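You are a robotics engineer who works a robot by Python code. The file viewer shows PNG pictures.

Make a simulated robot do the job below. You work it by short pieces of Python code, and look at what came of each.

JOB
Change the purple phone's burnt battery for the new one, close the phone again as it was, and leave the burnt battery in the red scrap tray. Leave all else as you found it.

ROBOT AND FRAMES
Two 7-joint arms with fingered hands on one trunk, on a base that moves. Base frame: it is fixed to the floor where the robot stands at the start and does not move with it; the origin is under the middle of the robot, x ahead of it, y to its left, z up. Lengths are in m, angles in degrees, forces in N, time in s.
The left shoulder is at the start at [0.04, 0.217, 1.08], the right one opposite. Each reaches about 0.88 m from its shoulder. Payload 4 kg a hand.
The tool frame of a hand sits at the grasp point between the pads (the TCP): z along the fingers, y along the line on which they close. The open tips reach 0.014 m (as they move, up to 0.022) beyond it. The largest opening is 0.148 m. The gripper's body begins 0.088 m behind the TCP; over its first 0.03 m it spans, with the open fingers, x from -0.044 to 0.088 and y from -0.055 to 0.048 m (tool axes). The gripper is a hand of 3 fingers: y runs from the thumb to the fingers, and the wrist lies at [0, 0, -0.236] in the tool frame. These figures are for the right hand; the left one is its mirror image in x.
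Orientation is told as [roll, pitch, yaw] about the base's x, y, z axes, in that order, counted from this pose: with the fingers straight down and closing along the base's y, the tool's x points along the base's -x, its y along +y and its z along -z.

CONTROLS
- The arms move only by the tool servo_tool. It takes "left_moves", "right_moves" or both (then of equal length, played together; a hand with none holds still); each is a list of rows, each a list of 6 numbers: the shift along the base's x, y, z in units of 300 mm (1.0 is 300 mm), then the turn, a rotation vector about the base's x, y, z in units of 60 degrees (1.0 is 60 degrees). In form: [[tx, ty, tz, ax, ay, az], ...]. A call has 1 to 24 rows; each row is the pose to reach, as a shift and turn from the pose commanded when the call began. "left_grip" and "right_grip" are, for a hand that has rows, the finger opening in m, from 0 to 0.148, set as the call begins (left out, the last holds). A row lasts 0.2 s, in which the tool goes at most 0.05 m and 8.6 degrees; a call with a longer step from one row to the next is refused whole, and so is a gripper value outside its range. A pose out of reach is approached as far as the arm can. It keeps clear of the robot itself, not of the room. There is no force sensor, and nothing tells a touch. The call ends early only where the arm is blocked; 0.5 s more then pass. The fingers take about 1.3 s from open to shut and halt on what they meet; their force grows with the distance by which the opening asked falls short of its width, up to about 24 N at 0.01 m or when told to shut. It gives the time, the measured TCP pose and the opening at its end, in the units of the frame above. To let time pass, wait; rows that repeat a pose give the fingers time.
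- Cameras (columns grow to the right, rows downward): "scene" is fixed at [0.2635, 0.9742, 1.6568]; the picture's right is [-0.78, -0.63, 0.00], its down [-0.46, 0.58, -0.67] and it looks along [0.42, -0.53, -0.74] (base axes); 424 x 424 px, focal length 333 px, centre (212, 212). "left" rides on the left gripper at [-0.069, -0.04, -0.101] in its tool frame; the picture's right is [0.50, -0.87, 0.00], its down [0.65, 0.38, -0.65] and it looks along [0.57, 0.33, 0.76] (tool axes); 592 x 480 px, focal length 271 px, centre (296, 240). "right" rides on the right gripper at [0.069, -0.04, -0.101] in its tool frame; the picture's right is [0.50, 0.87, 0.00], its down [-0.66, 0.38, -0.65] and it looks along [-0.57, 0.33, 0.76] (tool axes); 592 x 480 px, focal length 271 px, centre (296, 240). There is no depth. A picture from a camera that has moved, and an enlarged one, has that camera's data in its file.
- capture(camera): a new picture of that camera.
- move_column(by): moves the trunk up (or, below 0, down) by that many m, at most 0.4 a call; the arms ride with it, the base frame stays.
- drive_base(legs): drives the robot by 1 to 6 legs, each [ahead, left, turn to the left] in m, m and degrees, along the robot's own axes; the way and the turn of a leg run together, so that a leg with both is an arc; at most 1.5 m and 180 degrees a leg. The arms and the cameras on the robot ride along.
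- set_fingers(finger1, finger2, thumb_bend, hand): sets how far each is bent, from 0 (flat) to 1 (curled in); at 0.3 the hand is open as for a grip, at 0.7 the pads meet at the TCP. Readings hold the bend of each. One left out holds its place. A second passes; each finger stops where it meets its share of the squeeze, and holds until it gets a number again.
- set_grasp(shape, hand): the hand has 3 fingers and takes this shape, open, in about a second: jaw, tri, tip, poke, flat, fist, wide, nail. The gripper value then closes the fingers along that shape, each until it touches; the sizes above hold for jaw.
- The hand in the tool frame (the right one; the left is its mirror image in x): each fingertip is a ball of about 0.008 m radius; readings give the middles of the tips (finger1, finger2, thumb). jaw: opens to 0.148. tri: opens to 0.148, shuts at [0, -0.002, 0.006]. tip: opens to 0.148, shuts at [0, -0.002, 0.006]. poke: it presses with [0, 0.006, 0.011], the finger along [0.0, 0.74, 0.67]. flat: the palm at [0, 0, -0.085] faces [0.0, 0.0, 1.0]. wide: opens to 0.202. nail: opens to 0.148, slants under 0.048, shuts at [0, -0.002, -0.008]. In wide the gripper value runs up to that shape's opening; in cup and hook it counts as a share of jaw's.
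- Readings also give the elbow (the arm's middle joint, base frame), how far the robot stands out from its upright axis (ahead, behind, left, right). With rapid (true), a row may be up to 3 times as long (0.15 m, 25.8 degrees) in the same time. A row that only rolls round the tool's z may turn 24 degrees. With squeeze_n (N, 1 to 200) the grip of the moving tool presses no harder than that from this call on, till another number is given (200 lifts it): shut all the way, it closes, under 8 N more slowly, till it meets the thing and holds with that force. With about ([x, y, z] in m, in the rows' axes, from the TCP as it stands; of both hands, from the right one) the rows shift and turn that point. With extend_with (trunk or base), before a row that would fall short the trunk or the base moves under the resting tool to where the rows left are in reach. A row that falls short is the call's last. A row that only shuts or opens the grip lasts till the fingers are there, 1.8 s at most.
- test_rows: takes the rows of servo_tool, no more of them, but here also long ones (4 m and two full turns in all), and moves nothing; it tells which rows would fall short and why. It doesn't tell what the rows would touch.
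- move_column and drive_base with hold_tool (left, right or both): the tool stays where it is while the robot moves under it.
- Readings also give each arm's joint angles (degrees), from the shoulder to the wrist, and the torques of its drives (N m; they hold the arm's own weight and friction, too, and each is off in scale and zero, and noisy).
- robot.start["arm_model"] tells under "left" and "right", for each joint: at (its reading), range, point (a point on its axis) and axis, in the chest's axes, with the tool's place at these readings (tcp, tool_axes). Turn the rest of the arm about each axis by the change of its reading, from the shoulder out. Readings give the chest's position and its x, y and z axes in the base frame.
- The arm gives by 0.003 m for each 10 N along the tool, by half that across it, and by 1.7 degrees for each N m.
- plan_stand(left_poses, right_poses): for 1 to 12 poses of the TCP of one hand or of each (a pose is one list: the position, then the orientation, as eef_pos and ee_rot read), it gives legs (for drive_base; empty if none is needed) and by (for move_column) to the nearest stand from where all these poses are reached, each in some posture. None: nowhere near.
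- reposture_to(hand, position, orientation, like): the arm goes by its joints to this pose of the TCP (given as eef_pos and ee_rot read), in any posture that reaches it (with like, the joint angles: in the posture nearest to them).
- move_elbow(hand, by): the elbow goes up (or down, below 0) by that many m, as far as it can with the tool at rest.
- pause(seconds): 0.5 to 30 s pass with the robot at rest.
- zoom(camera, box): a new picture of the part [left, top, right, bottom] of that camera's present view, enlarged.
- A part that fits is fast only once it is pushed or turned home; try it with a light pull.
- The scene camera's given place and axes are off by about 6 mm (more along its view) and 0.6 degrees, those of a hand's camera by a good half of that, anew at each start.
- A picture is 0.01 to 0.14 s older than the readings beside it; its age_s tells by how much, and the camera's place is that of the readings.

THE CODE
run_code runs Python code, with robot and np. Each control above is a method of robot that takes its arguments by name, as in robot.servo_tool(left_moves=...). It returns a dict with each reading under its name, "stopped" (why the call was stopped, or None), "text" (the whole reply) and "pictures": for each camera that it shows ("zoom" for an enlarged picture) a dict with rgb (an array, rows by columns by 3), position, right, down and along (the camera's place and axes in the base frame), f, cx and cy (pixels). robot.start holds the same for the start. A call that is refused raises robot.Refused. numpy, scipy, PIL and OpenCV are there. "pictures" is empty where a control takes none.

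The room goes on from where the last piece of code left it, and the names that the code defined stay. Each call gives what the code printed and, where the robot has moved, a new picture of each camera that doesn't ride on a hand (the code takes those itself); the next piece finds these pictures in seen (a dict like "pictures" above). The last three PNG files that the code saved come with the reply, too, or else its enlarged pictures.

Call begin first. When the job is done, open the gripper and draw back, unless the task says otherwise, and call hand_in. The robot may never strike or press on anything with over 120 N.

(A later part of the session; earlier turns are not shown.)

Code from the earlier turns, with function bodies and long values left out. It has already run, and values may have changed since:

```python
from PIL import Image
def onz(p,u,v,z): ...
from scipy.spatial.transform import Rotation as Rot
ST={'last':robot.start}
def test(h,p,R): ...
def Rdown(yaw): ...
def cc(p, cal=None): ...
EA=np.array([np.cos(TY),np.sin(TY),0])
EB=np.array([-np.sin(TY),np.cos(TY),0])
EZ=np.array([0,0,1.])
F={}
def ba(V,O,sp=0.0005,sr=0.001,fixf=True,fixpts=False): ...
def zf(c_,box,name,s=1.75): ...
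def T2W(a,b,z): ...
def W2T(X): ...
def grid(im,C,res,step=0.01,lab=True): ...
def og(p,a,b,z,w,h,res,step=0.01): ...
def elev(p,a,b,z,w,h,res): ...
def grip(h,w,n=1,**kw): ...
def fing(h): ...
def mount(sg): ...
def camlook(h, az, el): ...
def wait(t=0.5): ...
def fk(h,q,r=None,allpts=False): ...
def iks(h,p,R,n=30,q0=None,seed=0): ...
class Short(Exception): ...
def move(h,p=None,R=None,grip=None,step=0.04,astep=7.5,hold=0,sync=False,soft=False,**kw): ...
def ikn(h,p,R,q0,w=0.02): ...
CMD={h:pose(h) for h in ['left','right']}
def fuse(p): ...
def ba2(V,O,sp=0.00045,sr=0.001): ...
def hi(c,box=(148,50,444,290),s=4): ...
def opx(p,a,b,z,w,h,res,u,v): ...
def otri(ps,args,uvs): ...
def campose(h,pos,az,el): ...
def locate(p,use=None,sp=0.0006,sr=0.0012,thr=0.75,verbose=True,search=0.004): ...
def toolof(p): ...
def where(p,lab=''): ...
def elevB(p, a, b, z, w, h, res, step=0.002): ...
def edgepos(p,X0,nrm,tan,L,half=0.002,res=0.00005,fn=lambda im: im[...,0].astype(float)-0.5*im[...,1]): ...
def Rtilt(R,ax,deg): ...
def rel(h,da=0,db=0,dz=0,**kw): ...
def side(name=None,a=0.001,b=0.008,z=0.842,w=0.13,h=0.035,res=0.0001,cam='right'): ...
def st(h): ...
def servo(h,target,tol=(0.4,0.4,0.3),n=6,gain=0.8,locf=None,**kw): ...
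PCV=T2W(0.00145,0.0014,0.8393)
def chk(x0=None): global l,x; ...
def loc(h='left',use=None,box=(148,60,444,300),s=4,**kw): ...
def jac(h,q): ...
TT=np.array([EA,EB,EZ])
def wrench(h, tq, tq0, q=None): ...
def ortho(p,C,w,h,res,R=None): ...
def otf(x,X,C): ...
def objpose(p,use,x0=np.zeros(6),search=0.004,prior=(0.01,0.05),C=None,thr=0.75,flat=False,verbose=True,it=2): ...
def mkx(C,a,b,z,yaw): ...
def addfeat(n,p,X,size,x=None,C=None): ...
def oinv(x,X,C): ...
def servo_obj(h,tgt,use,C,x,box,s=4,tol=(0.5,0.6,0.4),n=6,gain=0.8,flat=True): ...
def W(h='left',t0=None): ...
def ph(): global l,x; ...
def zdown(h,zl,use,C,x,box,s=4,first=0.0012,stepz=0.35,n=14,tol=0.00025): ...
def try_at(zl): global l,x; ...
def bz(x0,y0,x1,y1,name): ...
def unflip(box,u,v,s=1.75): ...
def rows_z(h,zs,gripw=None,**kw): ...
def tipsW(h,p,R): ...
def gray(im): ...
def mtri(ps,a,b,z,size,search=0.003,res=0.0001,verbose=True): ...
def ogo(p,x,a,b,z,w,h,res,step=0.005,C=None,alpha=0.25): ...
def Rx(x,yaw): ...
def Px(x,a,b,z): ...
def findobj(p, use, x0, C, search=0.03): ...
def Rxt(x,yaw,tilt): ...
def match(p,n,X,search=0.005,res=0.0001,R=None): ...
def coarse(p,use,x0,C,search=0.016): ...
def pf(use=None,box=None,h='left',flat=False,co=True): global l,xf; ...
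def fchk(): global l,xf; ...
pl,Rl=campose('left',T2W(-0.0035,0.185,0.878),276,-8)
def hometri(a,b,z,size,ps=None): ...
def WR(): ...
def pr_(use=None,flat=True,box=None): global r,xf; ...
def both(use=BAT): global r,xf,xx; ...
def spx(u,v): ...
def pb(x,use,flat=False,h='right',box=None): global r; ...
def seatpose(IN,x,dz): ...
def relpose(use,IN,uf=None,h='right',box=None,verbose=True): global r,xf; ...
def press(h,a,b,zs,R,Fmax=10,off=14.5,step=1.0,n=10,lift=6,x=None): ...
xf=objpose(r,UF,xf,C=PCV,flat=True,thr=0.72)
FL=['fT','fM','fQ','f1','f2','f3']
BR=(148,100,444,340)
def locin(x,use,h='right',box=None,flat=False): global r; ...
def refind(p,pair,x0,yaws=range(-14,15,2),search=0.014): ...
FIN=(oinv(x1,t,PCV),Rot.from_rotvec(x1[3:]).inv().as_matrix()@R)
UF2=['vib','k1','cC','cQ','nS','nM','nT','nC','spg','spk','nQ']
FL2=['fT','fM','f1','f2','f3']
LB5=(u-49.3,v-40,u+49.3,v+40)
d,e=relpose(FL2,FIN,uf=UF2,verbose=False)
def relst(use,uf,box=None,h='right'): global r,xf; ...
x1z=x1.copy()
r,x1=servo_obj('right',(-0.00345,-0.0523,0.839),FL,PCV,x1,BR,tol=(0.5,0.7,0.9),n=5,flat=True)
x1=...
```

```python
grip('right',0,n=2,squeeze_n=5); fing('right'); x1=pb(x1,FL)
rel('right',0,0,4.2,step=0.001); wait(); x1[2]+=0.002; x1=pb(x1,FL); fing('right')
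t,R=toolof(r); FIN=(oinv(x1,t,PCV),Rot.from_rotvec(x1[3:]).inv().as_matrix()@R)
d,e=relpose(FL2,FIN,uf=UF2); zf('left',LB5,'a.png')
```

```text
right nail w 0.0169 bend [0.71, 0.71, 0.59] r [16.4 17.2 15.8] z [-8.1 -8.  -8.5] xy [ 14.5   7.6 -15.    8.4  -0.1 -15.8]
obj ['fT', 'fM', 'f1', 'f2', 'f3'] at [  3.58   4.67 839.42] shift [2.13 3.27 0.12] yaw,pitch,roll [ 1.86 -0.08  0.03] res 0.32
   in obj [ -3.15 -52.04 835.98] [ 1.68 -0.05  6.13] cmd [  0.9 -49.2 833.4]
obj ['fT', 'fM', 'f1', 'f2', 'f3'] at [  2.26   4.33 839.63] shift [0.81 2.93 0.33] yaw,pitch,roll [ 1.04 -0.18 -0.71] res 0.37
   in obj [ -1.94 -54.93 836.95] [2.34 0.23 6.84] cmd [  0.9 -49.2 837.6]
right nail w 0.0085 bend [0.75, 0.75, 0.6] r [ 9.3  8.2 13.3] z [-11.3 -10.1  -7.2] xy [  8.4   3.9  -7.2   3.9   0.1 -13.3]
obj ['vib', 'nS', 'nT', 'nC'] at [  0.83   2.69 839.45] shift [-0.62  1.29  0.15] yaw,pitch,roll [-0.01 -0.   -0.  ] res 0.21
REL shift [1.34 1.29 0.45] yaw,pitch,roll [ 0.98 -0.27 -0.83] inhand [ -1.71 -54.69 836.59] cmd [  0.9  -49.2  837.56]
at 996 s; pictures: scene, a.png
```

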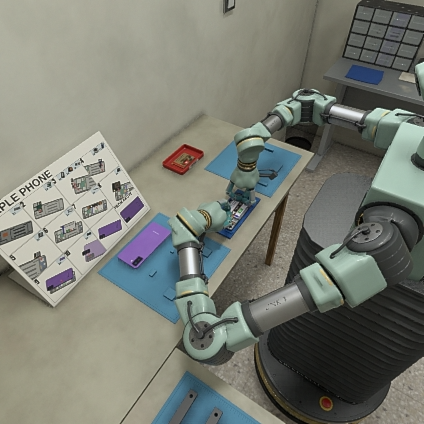

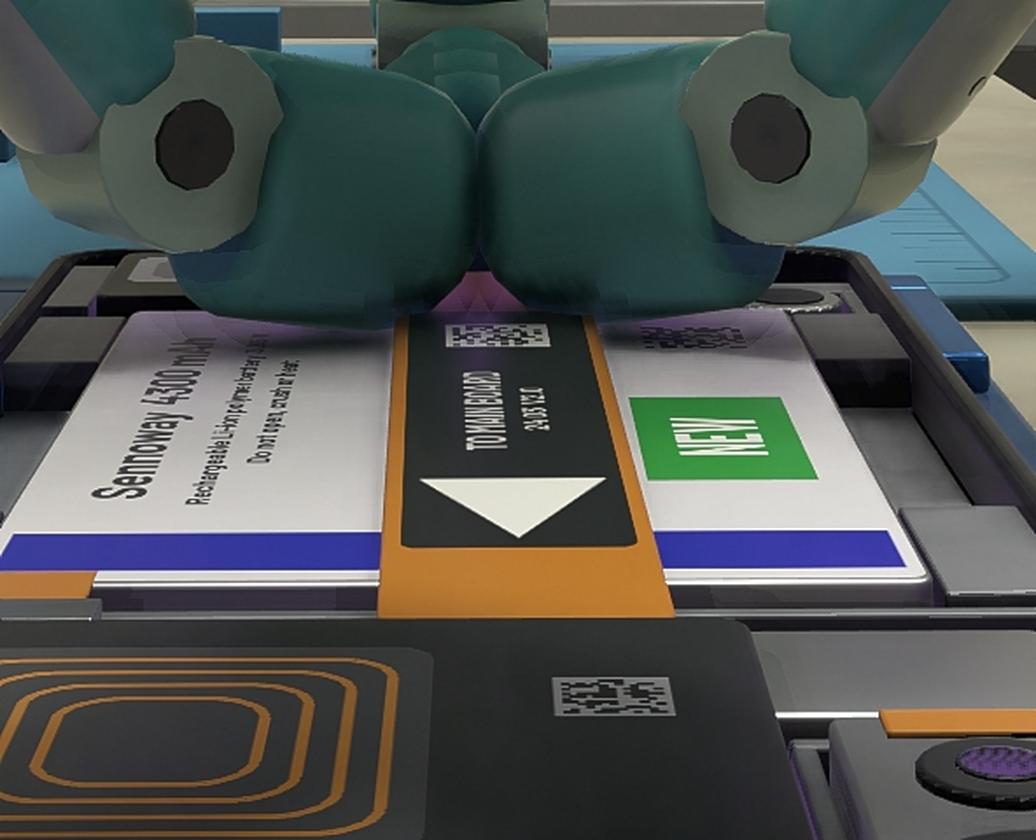

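```python
rel('right',0,0,1.0,step=0.001,grip=0.023); wait(1.0); fing('right'); rel('right',0,0,2.0,step=0.001); wait()
relst(FL,UF2)
x1=objpose(r,FL,x1,C=PCV,flat=True,thr=0.7)
```

```text
right nail w 0.0227 bend [0.69, 0.7, 0.57] r [19.2 18.5 19.6] z [-8.1 -7.8 -8.2] xy [ 17.    9.  -16.4   8.6  -0.7 -19.6]
obj ['vib', 'cC', 'nS', 'nT', 'nC'] at [  1.29   2.27 840.12] shift [-0.16  0.87  0.82] yaw,pitch,roll [-0.02 -0.   -0.  ] res 0.31
    [('fT', [1.18, 1.0]), ('fM', [1.68, 1.05]), ('f1', [1.55, 1.09]), ('f2', [1.82, 1.1]), ('f3', [1.07, 1.0])]
obj ['fT', 'fM', 'f1', 'f2', 'f3'] at [  2.78   3.6  839.92] shift [1.33 2.2  0.62] yaw,pitch,roll [ 1.22 -0.   -0.  ] res 0.34
at 1002 s; pictures: scene, 3028_zoom.png, 3029_zoom.png, 3030_zoom.png
```

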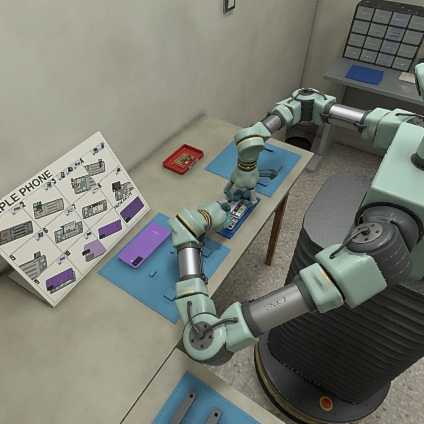

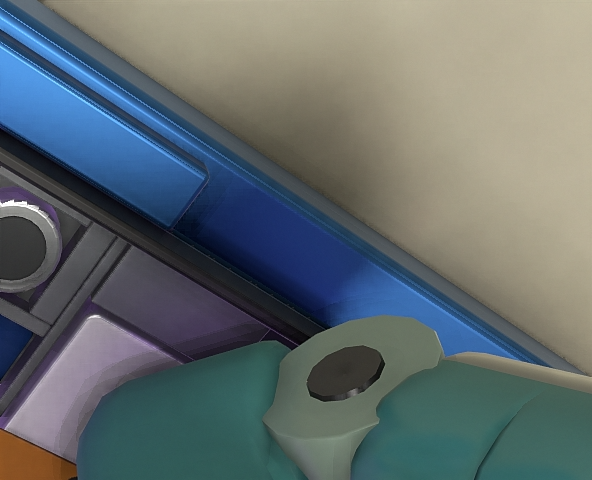

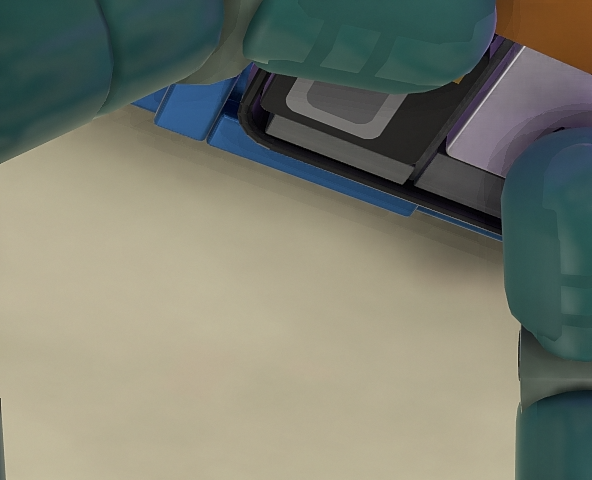

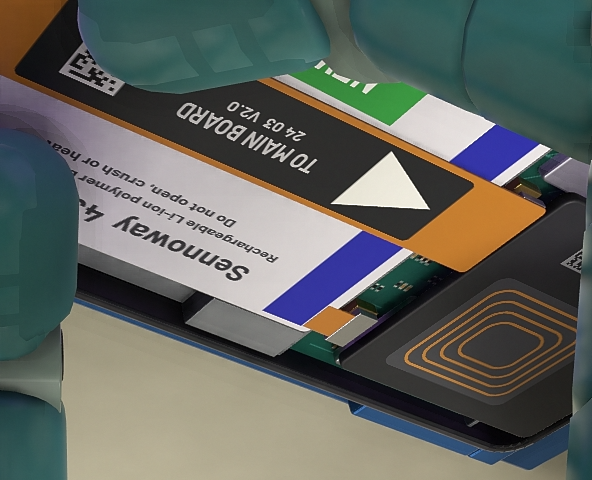

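```python
move('right',CMD['right'][0],Rtilt(Rdown(5.9+0.6),EA,1.6),step=0.002)
r,x1=servo_obj('right',(-0.0040,-0.0530,0.838),FL,PCV,x1,BR,tol=(0.5,0.7,0.9),n=5,flat=True)
TQR=list(ST['last']['right_joint torques'])
rel('right',0,0,-2.0,step=0.001); wait()
for i in range(8):
    x1,ti=locin(x1,FL,flat=True); print(np.round(ti,2),np.round(W2T(CMD['right'][0])[2]*1000,2),WR())
    if WR()[2]<-2.0 and ti[2]<836.0: break
    rel('right',0,0,-0.6,step=0.001); wait()
grip('right',0,n=2,squeeze_n=4); fing('right'); x1=pb(x1,FL)
t,R=toolof(r); FIN=(oinv(x1,t,PCV),Rot.from_rotvec(x1[3:]).inv().as_matrix()@R)
d,e=relpose(FL2,FIN,uf=UF2); print(WR()); zf('left',LB5,'a.png')
```

```text
in obj [ -2.92 -53.33 840.56] yaw [1.63 0.04 5.27] cmd [  0.9  -49.2  840.56]
in obj [ -3.67 -53.62 838.27] yaw [1.59 0.06 5.27] cmd [  0.04 -49.21 838.52]
[ -3.13 -52.41 837.52] 836.52 [-1.5  1.  -0.1]
[ -3.18 -52.34 837.51] 835.92 [-0.6  1.1  0.2]
[ -3.85 -52.56 836.15] 835.32 [ 0.8  0.8 -0.4]
[ -3.18 -53.17 836.04] 834.72 [ 0.2  0.9 -1.1]
[ -3.17 -53.19 836.04] 834.12 [-1.1  1.3 -0.3]
[ -3.   -53.04 835.72] 833.52 [-0.7  2.4 -1. ]
[ -3.31 -52.89 835.69] 832.92 [-1.1  0.2 -2.8]
right nail w 0.017 bend [0.71, 0.71, 0.59] r [17.  16.4 16.3] z [-8.3 -9.  -8. ] xy [ 14.7   8.5 -14.1   8.3   0.4 -16.3]
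obj ['fT', 'fM', 'f1', 'f2', 'f3'] at [  1.41   3.29 839.08] shift [-0.04  1.89 -0.22] yaw,pitch,roll [ 1.66 -0.09  0.11] res 0.32
   in obj [ -3.66 -52.36 835.41] [1.54 0.12 4.96] cmd [  0.  -49.2 832.9]
obj ['vib', 'nS', 'nT', 'nC', 'spg'] at [  0.79   2.41 839.21] shift [-0.66  1.01 -0.09] yaw,pitch,roll [ 0.03 -0.   -0.  ] res 0.39
REL shift [ 0.73  0.76 -0.16] yaw,pitch,roll [ 1.64 -0.18  0.11] inhand [ -3.68 -52.37 835.42] cmd [  0.04 -49.21 832.92]
[ 0.7  0.2 -3.3]
at 1012 s; pictures: scene, a.png
```

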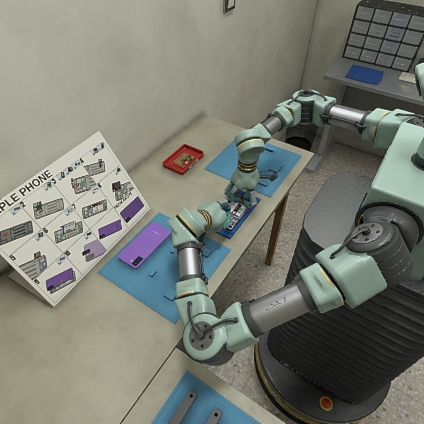

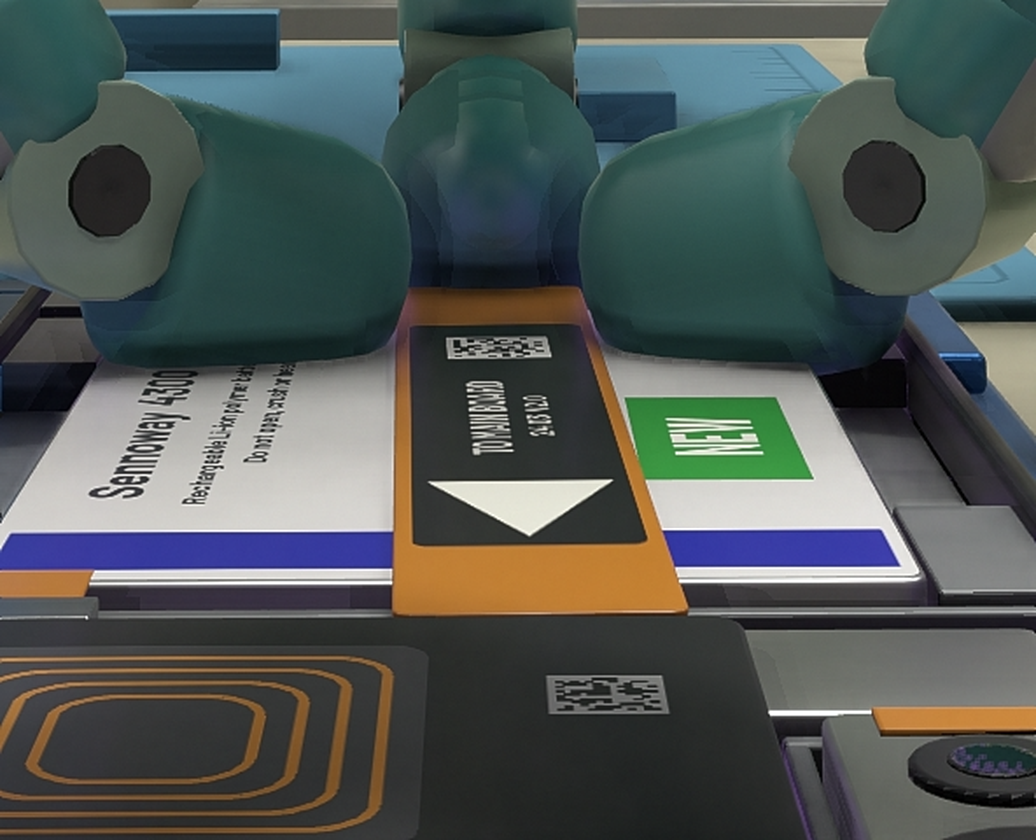

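```python
def ends(d,e):
    yc=np.radians(e[0]); cb=np.mean([W2T(F[n])[1] for n in FL2])*1000
    return d[0]-yc*(31-cb), d[0]-yc*(-52-cb)
move('right',CMD['right'][0]+(-1.2*EA-0.3*EB+0.7*EZ)/1000,Rtilt(CMD['right'][1],EZ,-0.8),step=0.001); wait()
d,e=relpose(FL2,FIN,uf=UF2,verbose=False); print(ends(d,e),WR()); fing('right')
for i in range(7):
    top,bot=ends(d,e)
    if abs(top)<0.35 and abs(bot)<0.35 and abs(d[1])<0.35: break
    da=np.clip(-bot*0.6,-0.8,0.8) if abs(bot)>0.25 else 0; db=np.clip(-d[1]*0.6,-0.5,0.5) if abs(d[1])>0.25 else 0; dy=np.clip(-e[0]*0.7,-0.6,0.6)
    move('right',CMD['right'][0]+(da*EA+db*EB)/1000,Rtilt(CMD['right'][1],EZ,dy),step=0.001); wait()
    d,e=relpose(FL2,FIN,uf=UF2,verbose=False); print('   ends',np.round(ends(d,e),2),WR(),ST['last']['right_grip_width'])
    if ST['last']['right_grip_width']<0.011: break
zf('left',LB5,'a.png')
```

```text
REL shift [ 0.06  0.26 -0.01] yaw,pitch,roll [ 1.33 -0.    0.15] inhand [ -3.58 -52.23 835.28] cmd [ -1.16 -49.51 833.62]
(np.float64(-0.7029592621029495), np.float64(1.2189192359394592)) [-0.7  0.9 -3.4]
right nail w 0.0174 bend [0.71, 0.71, 0.59] r [17.  16.4 16.3] z [-8.3 -9.  -8. ] xy [ 14.7   8.5 -14.1   8.3   0.4 -16.3]
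REL shift [-0.12  0.1  -0.03] yaw,pitch,roll [ 0.93 -0.27  0.18] inhand [ -3.71 -52.16 835.29] cmd [ -1.89 -49.67 833.62]
   ends [-0.65  0.69] [-2.6  2.7 -3.4] 0.0175
REL shift [-0.18  0.03  0.01] yaw,pitch,roll [ 0.97 -0.25  0.12] inhand [ -3.55 -52.13 835.14] cmd [ -2.31 -49.67 833.62]
   ends [-0.74  0.66] [ 0.4  2.5 -3.8] 0.0175
REL shift [-0.3  -0.09  0.15] yaw,pitch,roll [ 0.97 -0.13 -0.04] inhand [ -3.49 -52.05 834.91] cmd [ -2.71 -49.67 833.62]
   ends [-0.86  0.54] [-1.3  1.7 -3.1] 0.0175
REL shift [-0.35 -0.17  0.24] yaw,pitch,roll [ 0.75 -0.08 -0.18] inhand [ -3.58 -52.1  834.81] cmd [ -3.03 -49.67 833.62]
   ends [-0.79  0.3 ] [-2.3  0.9 -3.8] 0.0174
REL shift [-0.19 -0.03  0.08] yaw,pitch,roll [ 0.55 -0.2  -0.05] inhand [ -4.03 -52.13 835.03] cmd [ -3.21 -49.67 833.62]
   ends [-0.5   0.29] [-1.4  2.9 -3.1] 0.0174
REL shift [-0.25 -0.12  0.24] yaw,pitch,roll [ 0.45 -0.11 -0.07] inhand [ -4.18 -51.93 834.88] cmd [ -3.39 -49.67 833.62]
   ends [-0.51  0.15] [-3.1  2.2 -2.1] 0.0174
REL shift [-0.21 -0.08  0.19] yaw,pitch,roll [ 0.5 -0.2 -0. ] inhand [ -4.16 -51.91 834.91] cmd [ -3.39 -49.67 833.62]
   ends [-0.5   0.22] [-0.4  5.4 -3.4] 0.0174
at 1021 s; pictures: scene, a.png
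```

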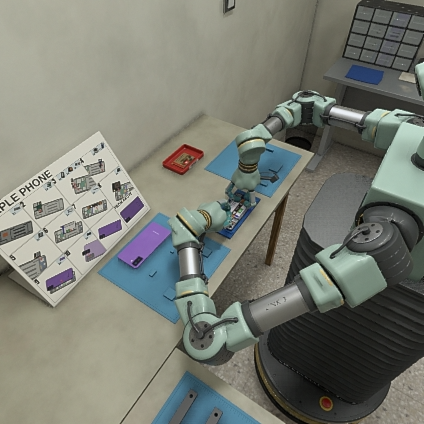

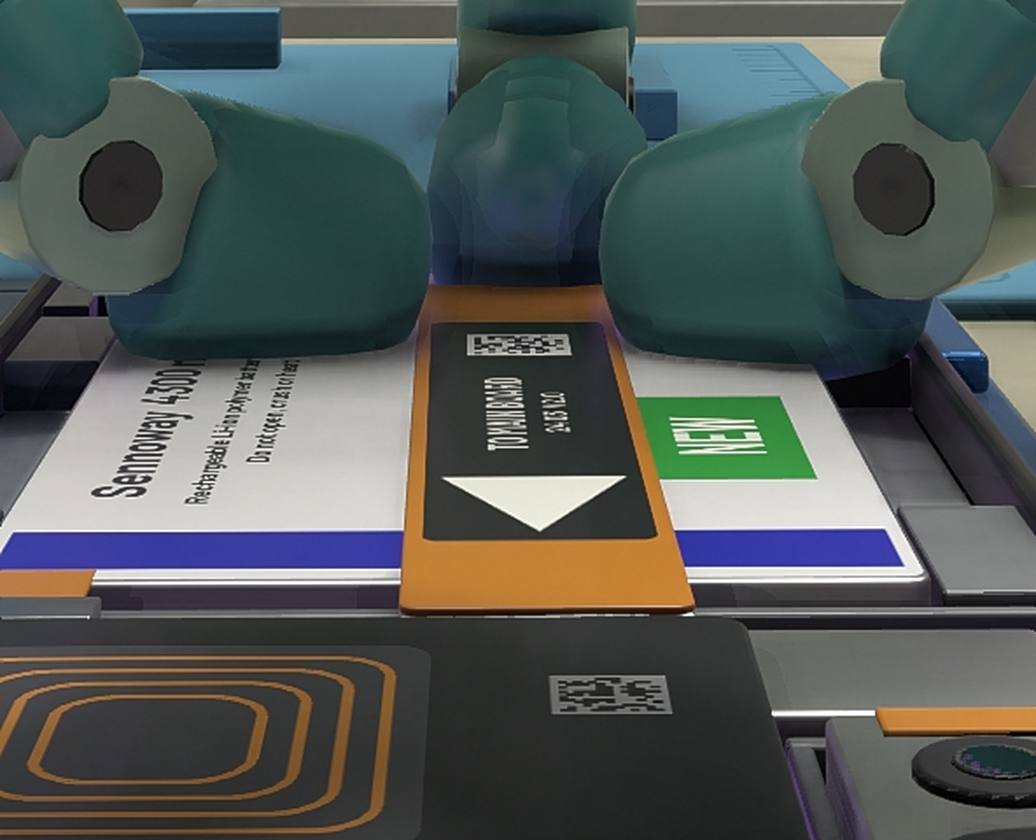

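```python
Rp=camlook('left',276,12)
tp=tipsW('left',T2W(0,0,0),Rp); low=np.argsort(tp[:,2])[:2]; off=tp[low].mean(0)-np.array([0,0,8.0]); print(tp,off)
PF=T2W(*((np.array([-3.9,23.0,837.55])-off)/1000))
print(test('left',PF+EZ*0.004,Rp))
move('left',T2W(-0.004,0.045,0.872),Rp,step=0.02,astep=6); move('left',PF+EZ*0.007,Rp,step=0.006); wait()
d,e=relpose(FL2,FIN,uf=UF2,verbose=False); print(np.round(ends(d,e),2))
l=hi('left',(148,0,444,240),4); xl=objpose(l,['cY','cC','cQ','cam','cor'],xf,C=PCV,flat=True,thr=0.6); t,R=toolof(l); print(np.round(W2T(oinv(xl,t,PCV))*1000,2),np.round(W2T(PF)*1000,2))
Image.fromarray(r['rgb']).save('r.png'); Image.fromarray(l['rgb'][::-1,::-1]).save('l.png')
```

```text
[[-5.6 -0.9 -8. ]
 [ 0.2 -9.7 -1.1]
 [ 7.1 -0.6 -5.9]] [  0.75  -0.75 -14.95]
every row is in reach
left fingertips at the last pose, as now bent (base frame): [[0.677, 0.353, 0.849], [0.684, 0.345, 0.855], [0.689, 0.355, 0.849]]
REL shift [-0.13  0.11 -0.09] yaw,pitch,roll [ 0.81 -0.2  -0.01] inhand [ -4.6  -52.14 835.51] cmd [ -3.39 -49.67 833.62]
[-0.6   0.57]
obj ['cY', 'cC', 'cQ', 'cam', 'cor'] at [  0.98   2.31 838.71] shift [-0.47  0.91 -0.59] yaw,pitch,roll [ 0.06  0.   -0.  ] res 13.35
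[ -5.35  21.83 858.72] [ -4.65  23.75 852.5 ]
at 1025 s; pictures: scene, r.png, l.png
```

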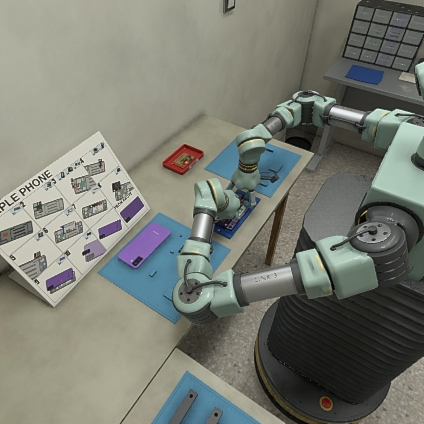

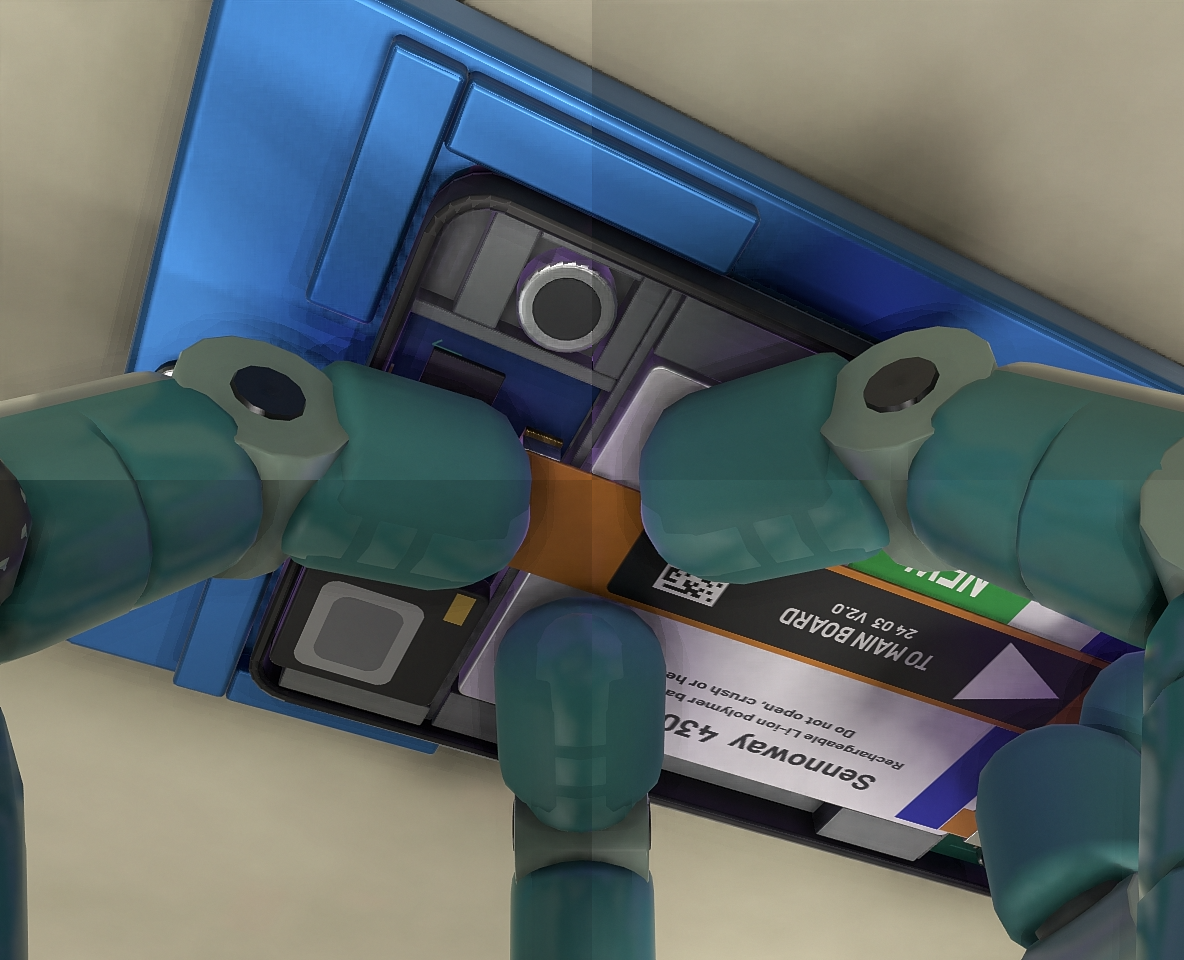

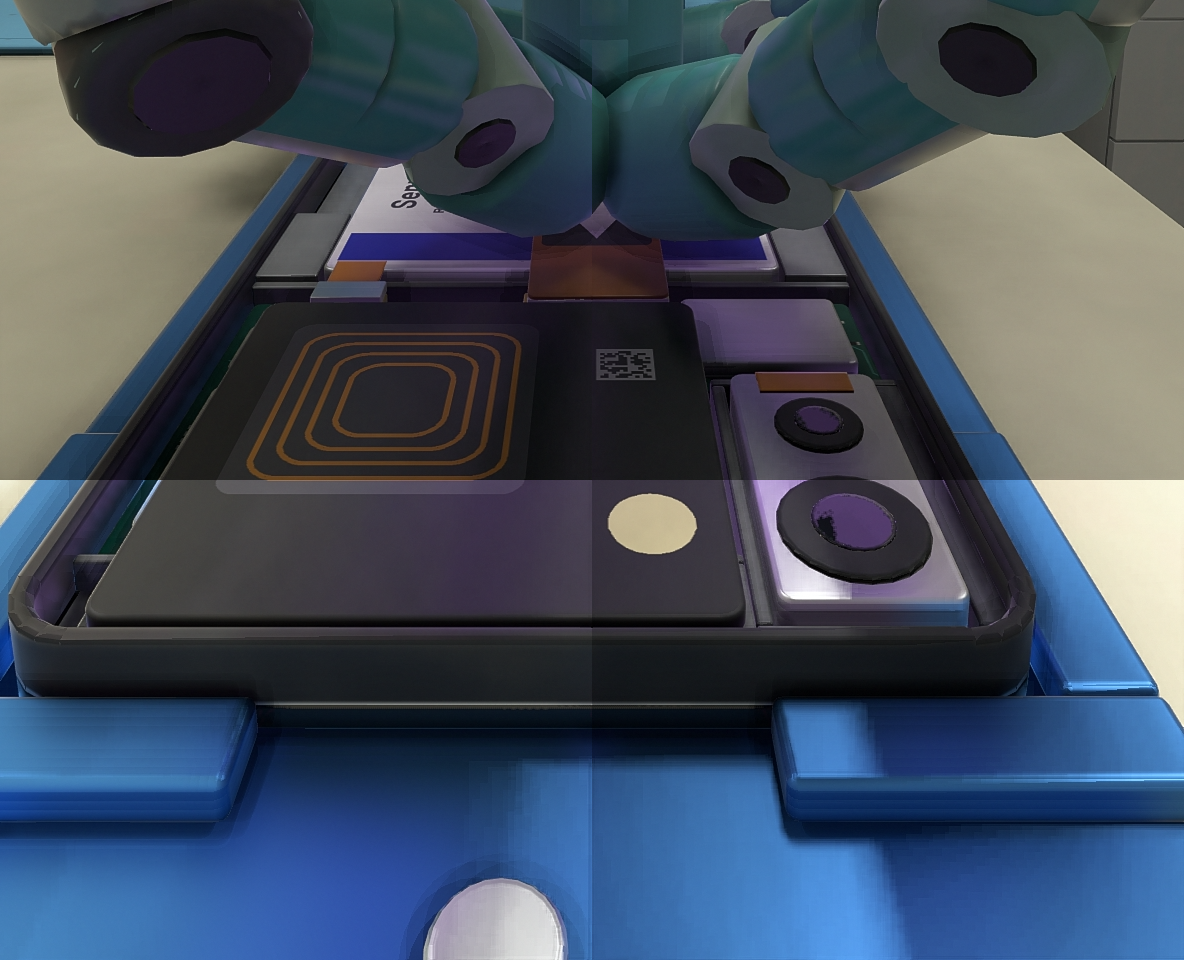

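```python
move('right',CMD['right'][0]-0.0002*EA,Rtilt(CMD['right'][1],EZ,-0.5),step=0.001); wait()
d,e=relpose(FL2,FIN,uf=UF2,verbose=False); print(np.round(ends(d,e),2))
rel('left',0.8,1.0,-3.5,step=0.002); wait(); TQ1=list(ST['last']['left_joint torques'])
for i in range(9):
    rel('left',0,0,-1.3,step=0.002); f=W()[0]; d,e=relpose(FL2,FIN,uf=UF2,verbose=False); print('   ',np.round(W2T(CMD['left'][0])[2]*1000,1),f,np.round(ends(d,e),2))
    if f[2]<-9: break
Image.fromarray(r['rgb']).save('r.png')
```

```text
REL shift [-0.09  0.13 -0.14] yaw,pitch,roll [ 0.75 -0.32 -0.07] inhand [ -4.74 -52.26 835.59] cmd [ -3.59 -49.67 833.62]
[-0.52  0.57]
REL shift [-0.97 -1.02  1.1 ] yaw,pitch,roll [-0.18 -0.14 -1.3 ] inhand [ -3.05 -51.1  833.35] cmd [ -3.59 -49.67 833.62]
    854.7 [-0.2  1.3 -1.9] [-0.87 -1.13]
REL shift [-0.92 -0.96  1.04] yaw,pitch,roll [-0.19 -0.16 -1.26] inhand [ -3.18 -51.21 833.49] cmd [ -3.59 -49.67 833.62]
    853.4 [ 1.6  0.5 -3.2] [-0.81 -1.09]
REL shift [-0.97 -1.01  1.09] yaw,pitch,roll [-0.22 -0.15 -1.3 ] inhand [ -3.14 -51.16 833.44] cmd [ -3.59 -49.67 833.62]
    852.1 [ 0.8  2.7 -6.8] [-0.84 -1.16]
REL shift [-1.02 -1.08  1.16] yaw,pitch,roll [-0.31 -0.14 -1.38] inhand [ -3.14 -51.07 833.29] cmd [ -3.59 -49.67 833.62]
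    850.8 [-0.2  2.  -7.2] [-0.84 -1.29]
REL shift [-1.16 -1.25  1.35] yaw,pitch,roll [-0.39 -0.13 -1.53] inhand [ -2.9  -50.88 832.98] cmd [ -3.59 -49.67 833.62]
    849.5 [-0.3  2.3 -8.4] [-0.94 -1.51]
REL shift [-1.04 -1.1   1.19] yaw,pitch,roll [-0.31 -0.14 -1.42] inhand [ -3.11 -51.04 833.25] cmd [ -3.59 -49.67 833.62]
    848.2 [  0.3   2.2 -10.4] [-0.86 -1.31]
at 1031 s; pictures: scene, r.png
```

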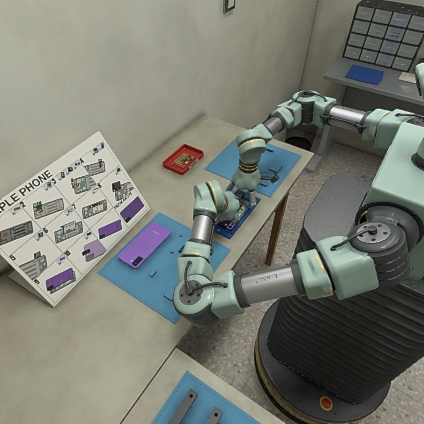

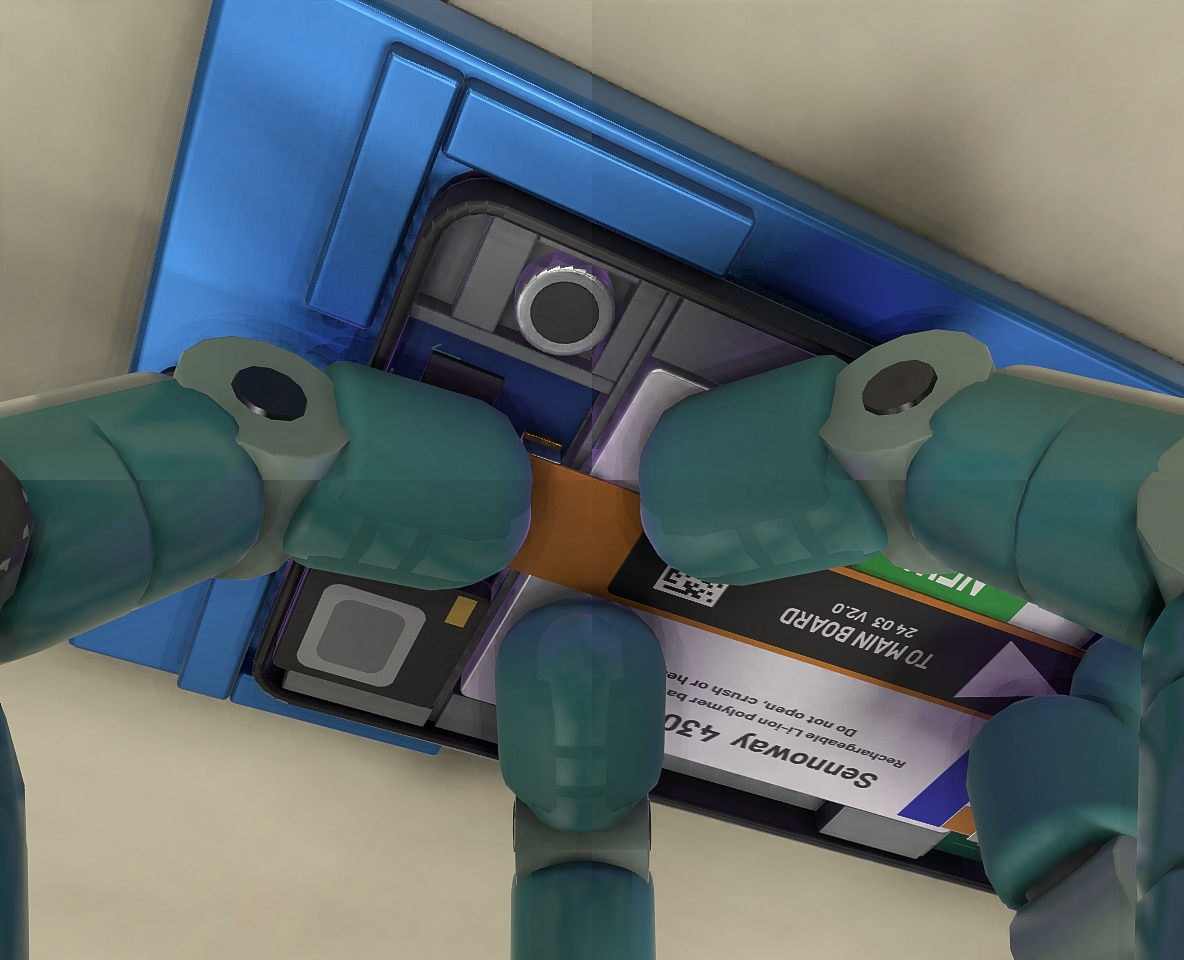

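```python
UF3=['vib','nS','nT','spg','spk']
relst(['fM','f1','f2','fQ'],UF3)
rel('right',0.4,0.6,0.5,step=0.001)
grip('right',0.024,n=2); fing('right'); relst(['fM','f1','f2','fQ'],UF3)
rel('right',0,0,5,step=0.002); wait(); relst(['fM','f1','f2','fQ'],UF3); print(W()[0])
```

```text
obj ['vib', 'nS', 'nT', 'spg', 'spk'] at [  1.14   3.09 839.17] shift [-0.31  1.69 -0.13] yaw,pitch,roll [-0.09 -0.    0.  ] res 0.11
    [('fM', [-0.0, 0.02]), ('f1', [-0.07, 0.04]), ('f2', [0.1, 0.07])]
right nail w 0.0242 bend [0.69, 0.69, 0.57] r [19.3 20.  18.4] z [-8.  -8.4 -8.6] xy [ 16.6   9.9 -17.7   9.4   0.1 -18.4]
obj ['vib', 'nS', 'nT', 'spg', 'spk'] at [  1.15   2.73 839.28] shift [-0.3   1.33 -0.02] yaw,pitch,roll [-0.  0.  0.] res 0.22
    [('fM', [0.02, 0.03]), ('f1', [-0.08, 0.06]), ('f2', [0.13, 0.08]), ('fQ', [0.41, 0.08])]
obj ['vib', 'nS', 'nT', 'spg', 'spk'] at [  0.42   2.59 839.33] shift [-1.03  1.19  0.03] yaw,pitch,roll [ 0.02 -0.   -0.  ] res 0.18
    [('fM', [-0.01, 0.0]), ('f1', [-0.1, 0.02]), ('f2', [0.11, 0.06]), ('fQ', [0.4, 0.07])]
[  0.2   2.2 -10.8]
at 1035 s; pictures: scene, 3212_zoom.png, 3213_zoom.png, 3214_zoom.png
```

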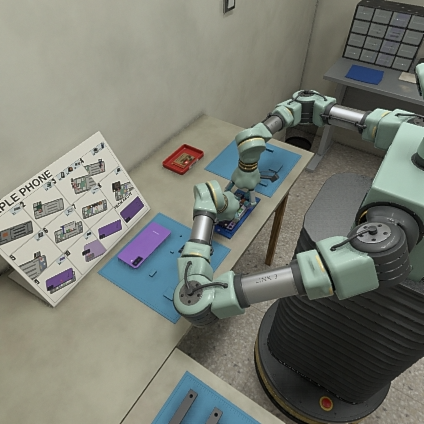

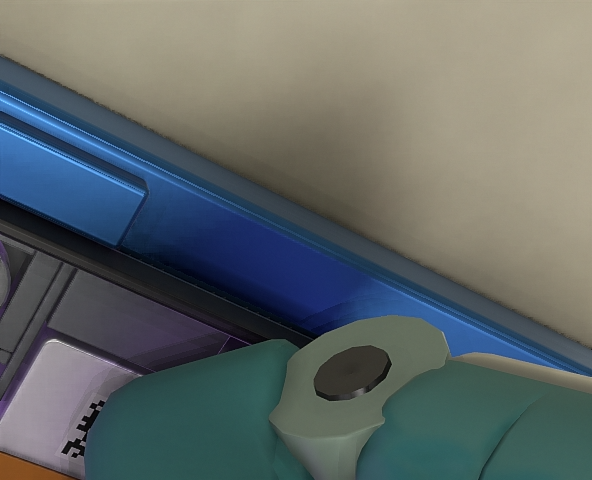

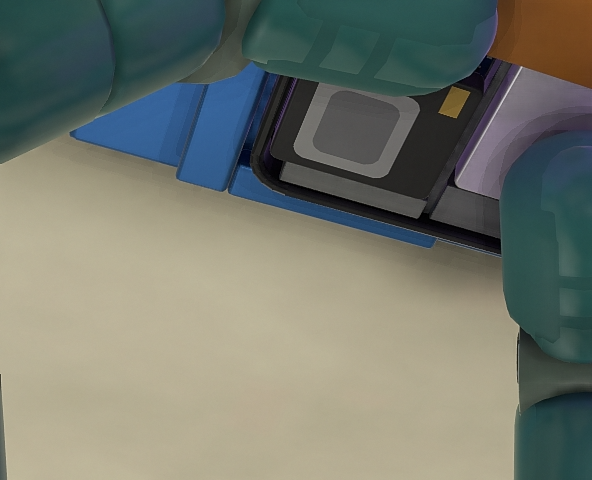

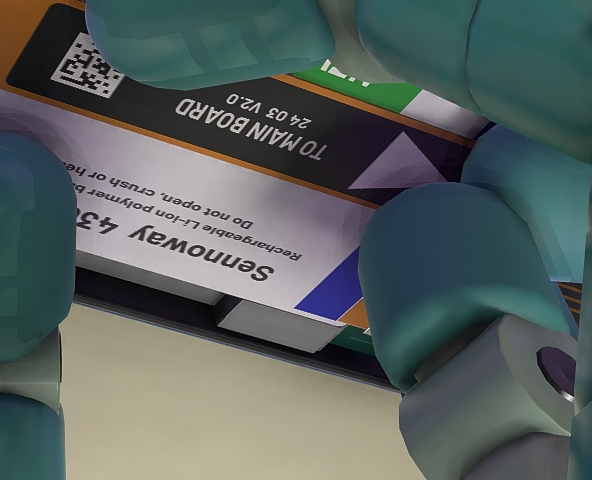

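```python
rel('left',0,0,10,step=0.002); rel('left',0,4,8,step=0.004); move('left',pl+0.01*EB,Rl,step=0.02); wait()
relst(FL,UF2); zf('left',LB5,'a.png')
```

```text
obj ['vib', 'nS', 'nT', 'nC', 'spg', 'spk'] at [  0.44   3.17 839.41] shift [-1.01  1.77  0.11] yaw,pitch,roll [ 0.01 -0.   -0.  ] res 0.53
    [('fT', [-0.5, -0.01]), ('fM', [-0.01, 0.02]), ('fQ', [0.49, 0.04]), ('f1', [-0.14, 0.07]), ('f2', [0.13, 0.06]), ('f3', [-0.62, -0.01])]
at 1040 s; pictures: scene, a.png
```

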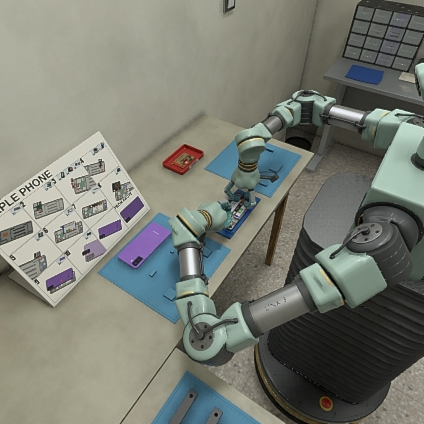

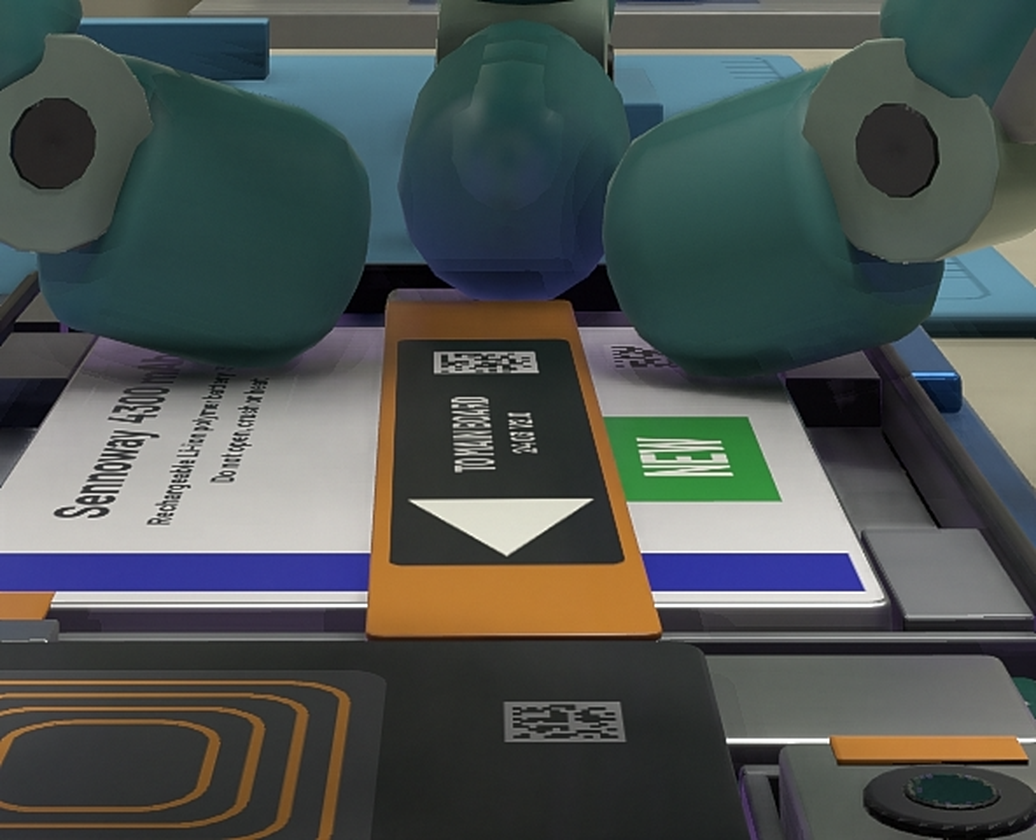

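```python
x1=objpose(r,FL,np.concatenate([xf[:5],[xf[5]+np.radians(1.17)]]),C=PCV,flat=True,thr=0.7)
x1z=x1.copy(); x1z[2]=0
move('right',Px(x1z,-3.45,-50.6,841),Rxt(x1z,5.9,2.4),step=0.003,grip=0.023); wait(0.8); fing('right')
r,x1=servo_obj('right',(-0.00345,-0.0506,0.8385),FL,PCV,x1,BR,tol=(0.5,0.7,0.9),n=5,flat=True)
TQR=list(ST['last']['right_joint torques'])
rel('right',0,0,-2.2,step=0.001); wait()
for i in range(9):
    x1,ti=locin(x1,FL,flat=True); print(np.round(ti,2),np.round(W2T(CMD['right'][0])[2]*1000,2),WR())
    if WR()[2]<-2.8 and ti[2]<835.8: break
    rel('right',0,0,-0.6,step=0.001); wait()
grip('right',0,n=2,squeeze_n=5); fing('right'); x1=pb(x1,FL,flat=True); print(WR())
```

```text
obj ['fT', 'fM', 'fQ', 'f1', 'f2', 'f3'] at [  0.14   3.33 839.37] shift [-1.31  1.93  0.07] yaw,pitch,roll [ 1.22 -0.   -0.  ] res 0.39
right nail w 0.0236 bend [0.69, 0.69, 0.57] r [19.7 20.3 18.4] z [-7.5 -8.  -8.6] xy [ 16.9  10.1 -17.6  10.1   0.1 -18.4]
in obj [ -5.33 -50.27 841.59] yaw [2.34 0.05 5.96] cmd [ -3.65 -48.77 841.  ]
in obj [ -3.71 -50.3  840.22] yaw [2.35 0.04 5.96] cmd [ -2.15 -48.73 838.53]
in obj [ -4.05 -50.06 838.23] yaw [2.28 0.03 5.91] cmd [ -2.15 -48.73 837.15]
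in obj [ -4.07 -50.   838.31] yaw [ 2.28 -0.02  5.93] cmd [ -1.66 -49.15 837.15]
in obj [ -3.18 -50.52 838.99] yaw [2.34 0.04 5.95] cmd [ -1.16 -49.62 837.15]
[ -3.31 -51.08 835.85] 834.95 [-0.8 -1.4 -0.8]
[ -3.31 -51.54 835.8 ] 834.35 [-1.8  0.6  1. ]
[ -3.52 -51.53 835.58] 833.75 [-0.7 -0.4 -2.2]
[ -3.41 -51.7  835.78] 833.15 [ 0.3 -0.3 -2.6]
[ -3.29 -51.5  835.52] 832.55 [ 0.8 -0.3 -4.4]
right nail w 0.0177 bend [0.71, 0.71, 0.59] r [17.3 16.2 16.3] z [-8.1 -7.8 -7.4] xy [ 15.8   7.1 -14.3   7.6   0.4 -16.3]
obj ['fT', 'fM', 'f1', 'f2', 'f3'] at [  1.28   2.09 839.47] shift [-0.17  0.69  0.17] yaw,pitch,roll [ 1.28 -0.    0.  ] res 0.31
   in obj [ -2.64 -51.29 835.05] [ 2.38 -0.01  5.93] cmd [ -1.2 -49.6 832.6]
[ 0.4 -0.3 -3.7]
at 1052 s; pictures: scene, 3289_zoom.png, 3290_zoom.png, 3291_zoom.png
```

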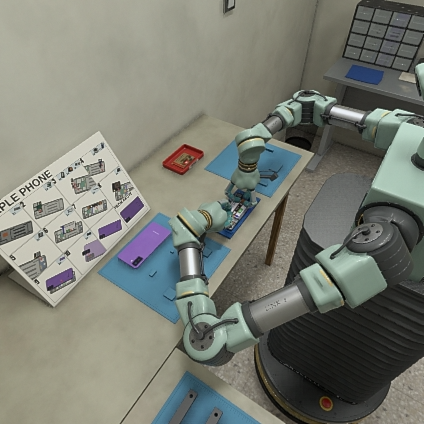

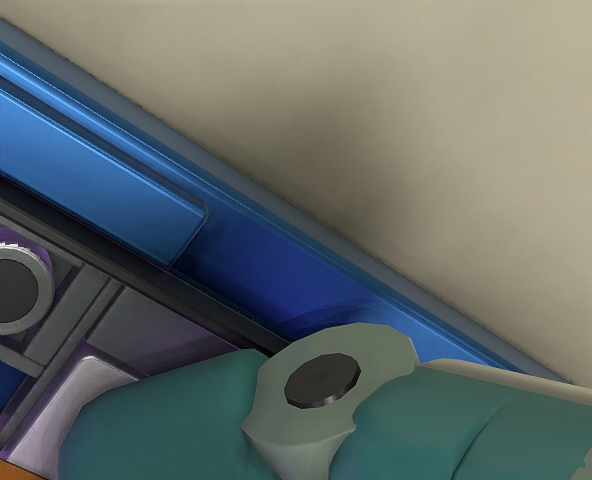

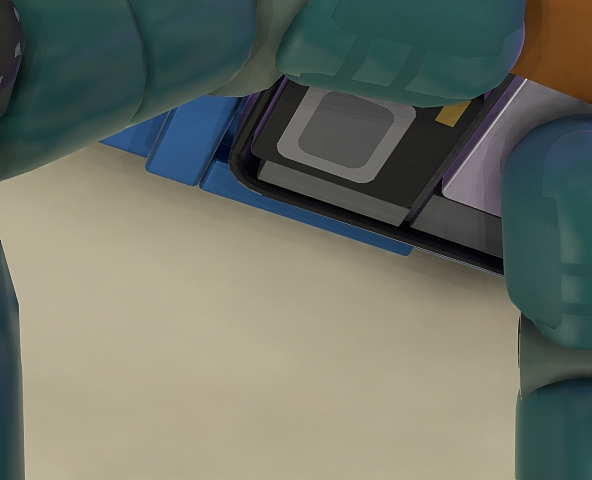

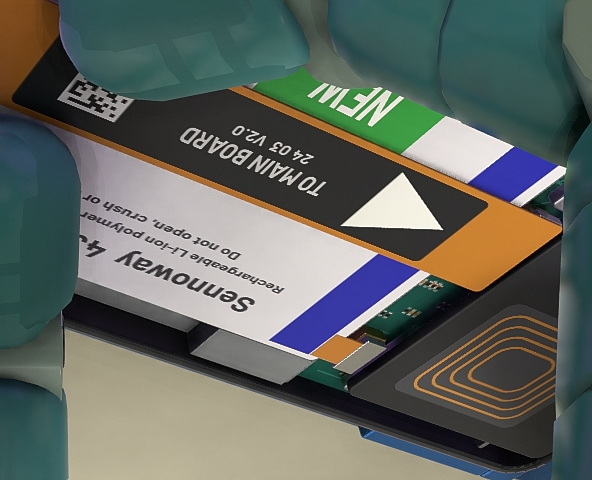

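```python
UF4=['vib','nS','nT','nC','spg','spk','cC']
def rel6(use=FL2):
    global r,xf
    r=hi('right',BR,4); xf=objpose(r,UF4,xf,C=PCV,thr=0.72); out=[]
    for n in use:
        X=otf(xf,F[n],PCV); uv,s=match(r,n,X,search=0.004,R=Rot.from_rotvec(xf[3:]).as_matrix())
        if uv is not None and s>0.7: out.append((n,np.round(TT@(onz(cc(r),*uv,X[2])-X)*1000,2)[:2].tolist()))
    print('   ',out,WR(),ST['last']['right_grip_width'])
zf('left',LB5,'a.png')
rel('right',0,0,2.5,step=0.001); wait(); rel6()
rel('right',0,0,1.3,step=0.001); wait(); rel6(); zf('left',LB5,'b.png')
```

```text
obj ['vib', 'nS', 'nT', 'nC', 'spg', 'cC'] at [  1.95   1.93 839.34] shift [0.5  0.53 0.04] yaw,pitch,roll [ 0.11 -0.02 -0.02] res 0.33
    [('fT', [-0.56, 0.02]), ('fM', [0.0, 0.04]), ('f1', [-0.14, 0.09]), ('f2', [0.16, 0.08]), ('f3', [-0.69, 0.04])] [ 0.3 -0.6 -1.8] 0.0172
obj ['vib', 'nS', 'nT', 'nC', 'spg', 'cC'] at [  2.15   2.55 840.74] shift [0.7  1.15 1.44] yaw,pitch,roll [ 0.17  0.06 -1.01] res 0.2
    [('fT', [-0.59, -0.07]), ('fM', [-0.01, 0.02]), ('f1', [-0.17, 0.06]), ('f2', [0.14, 0.07]), ('f3', [-0.71, -0.08])] [-0.4  1.3  2.9] 0.0163
at 1055 s; pictures: scene, a.png, b.png
```

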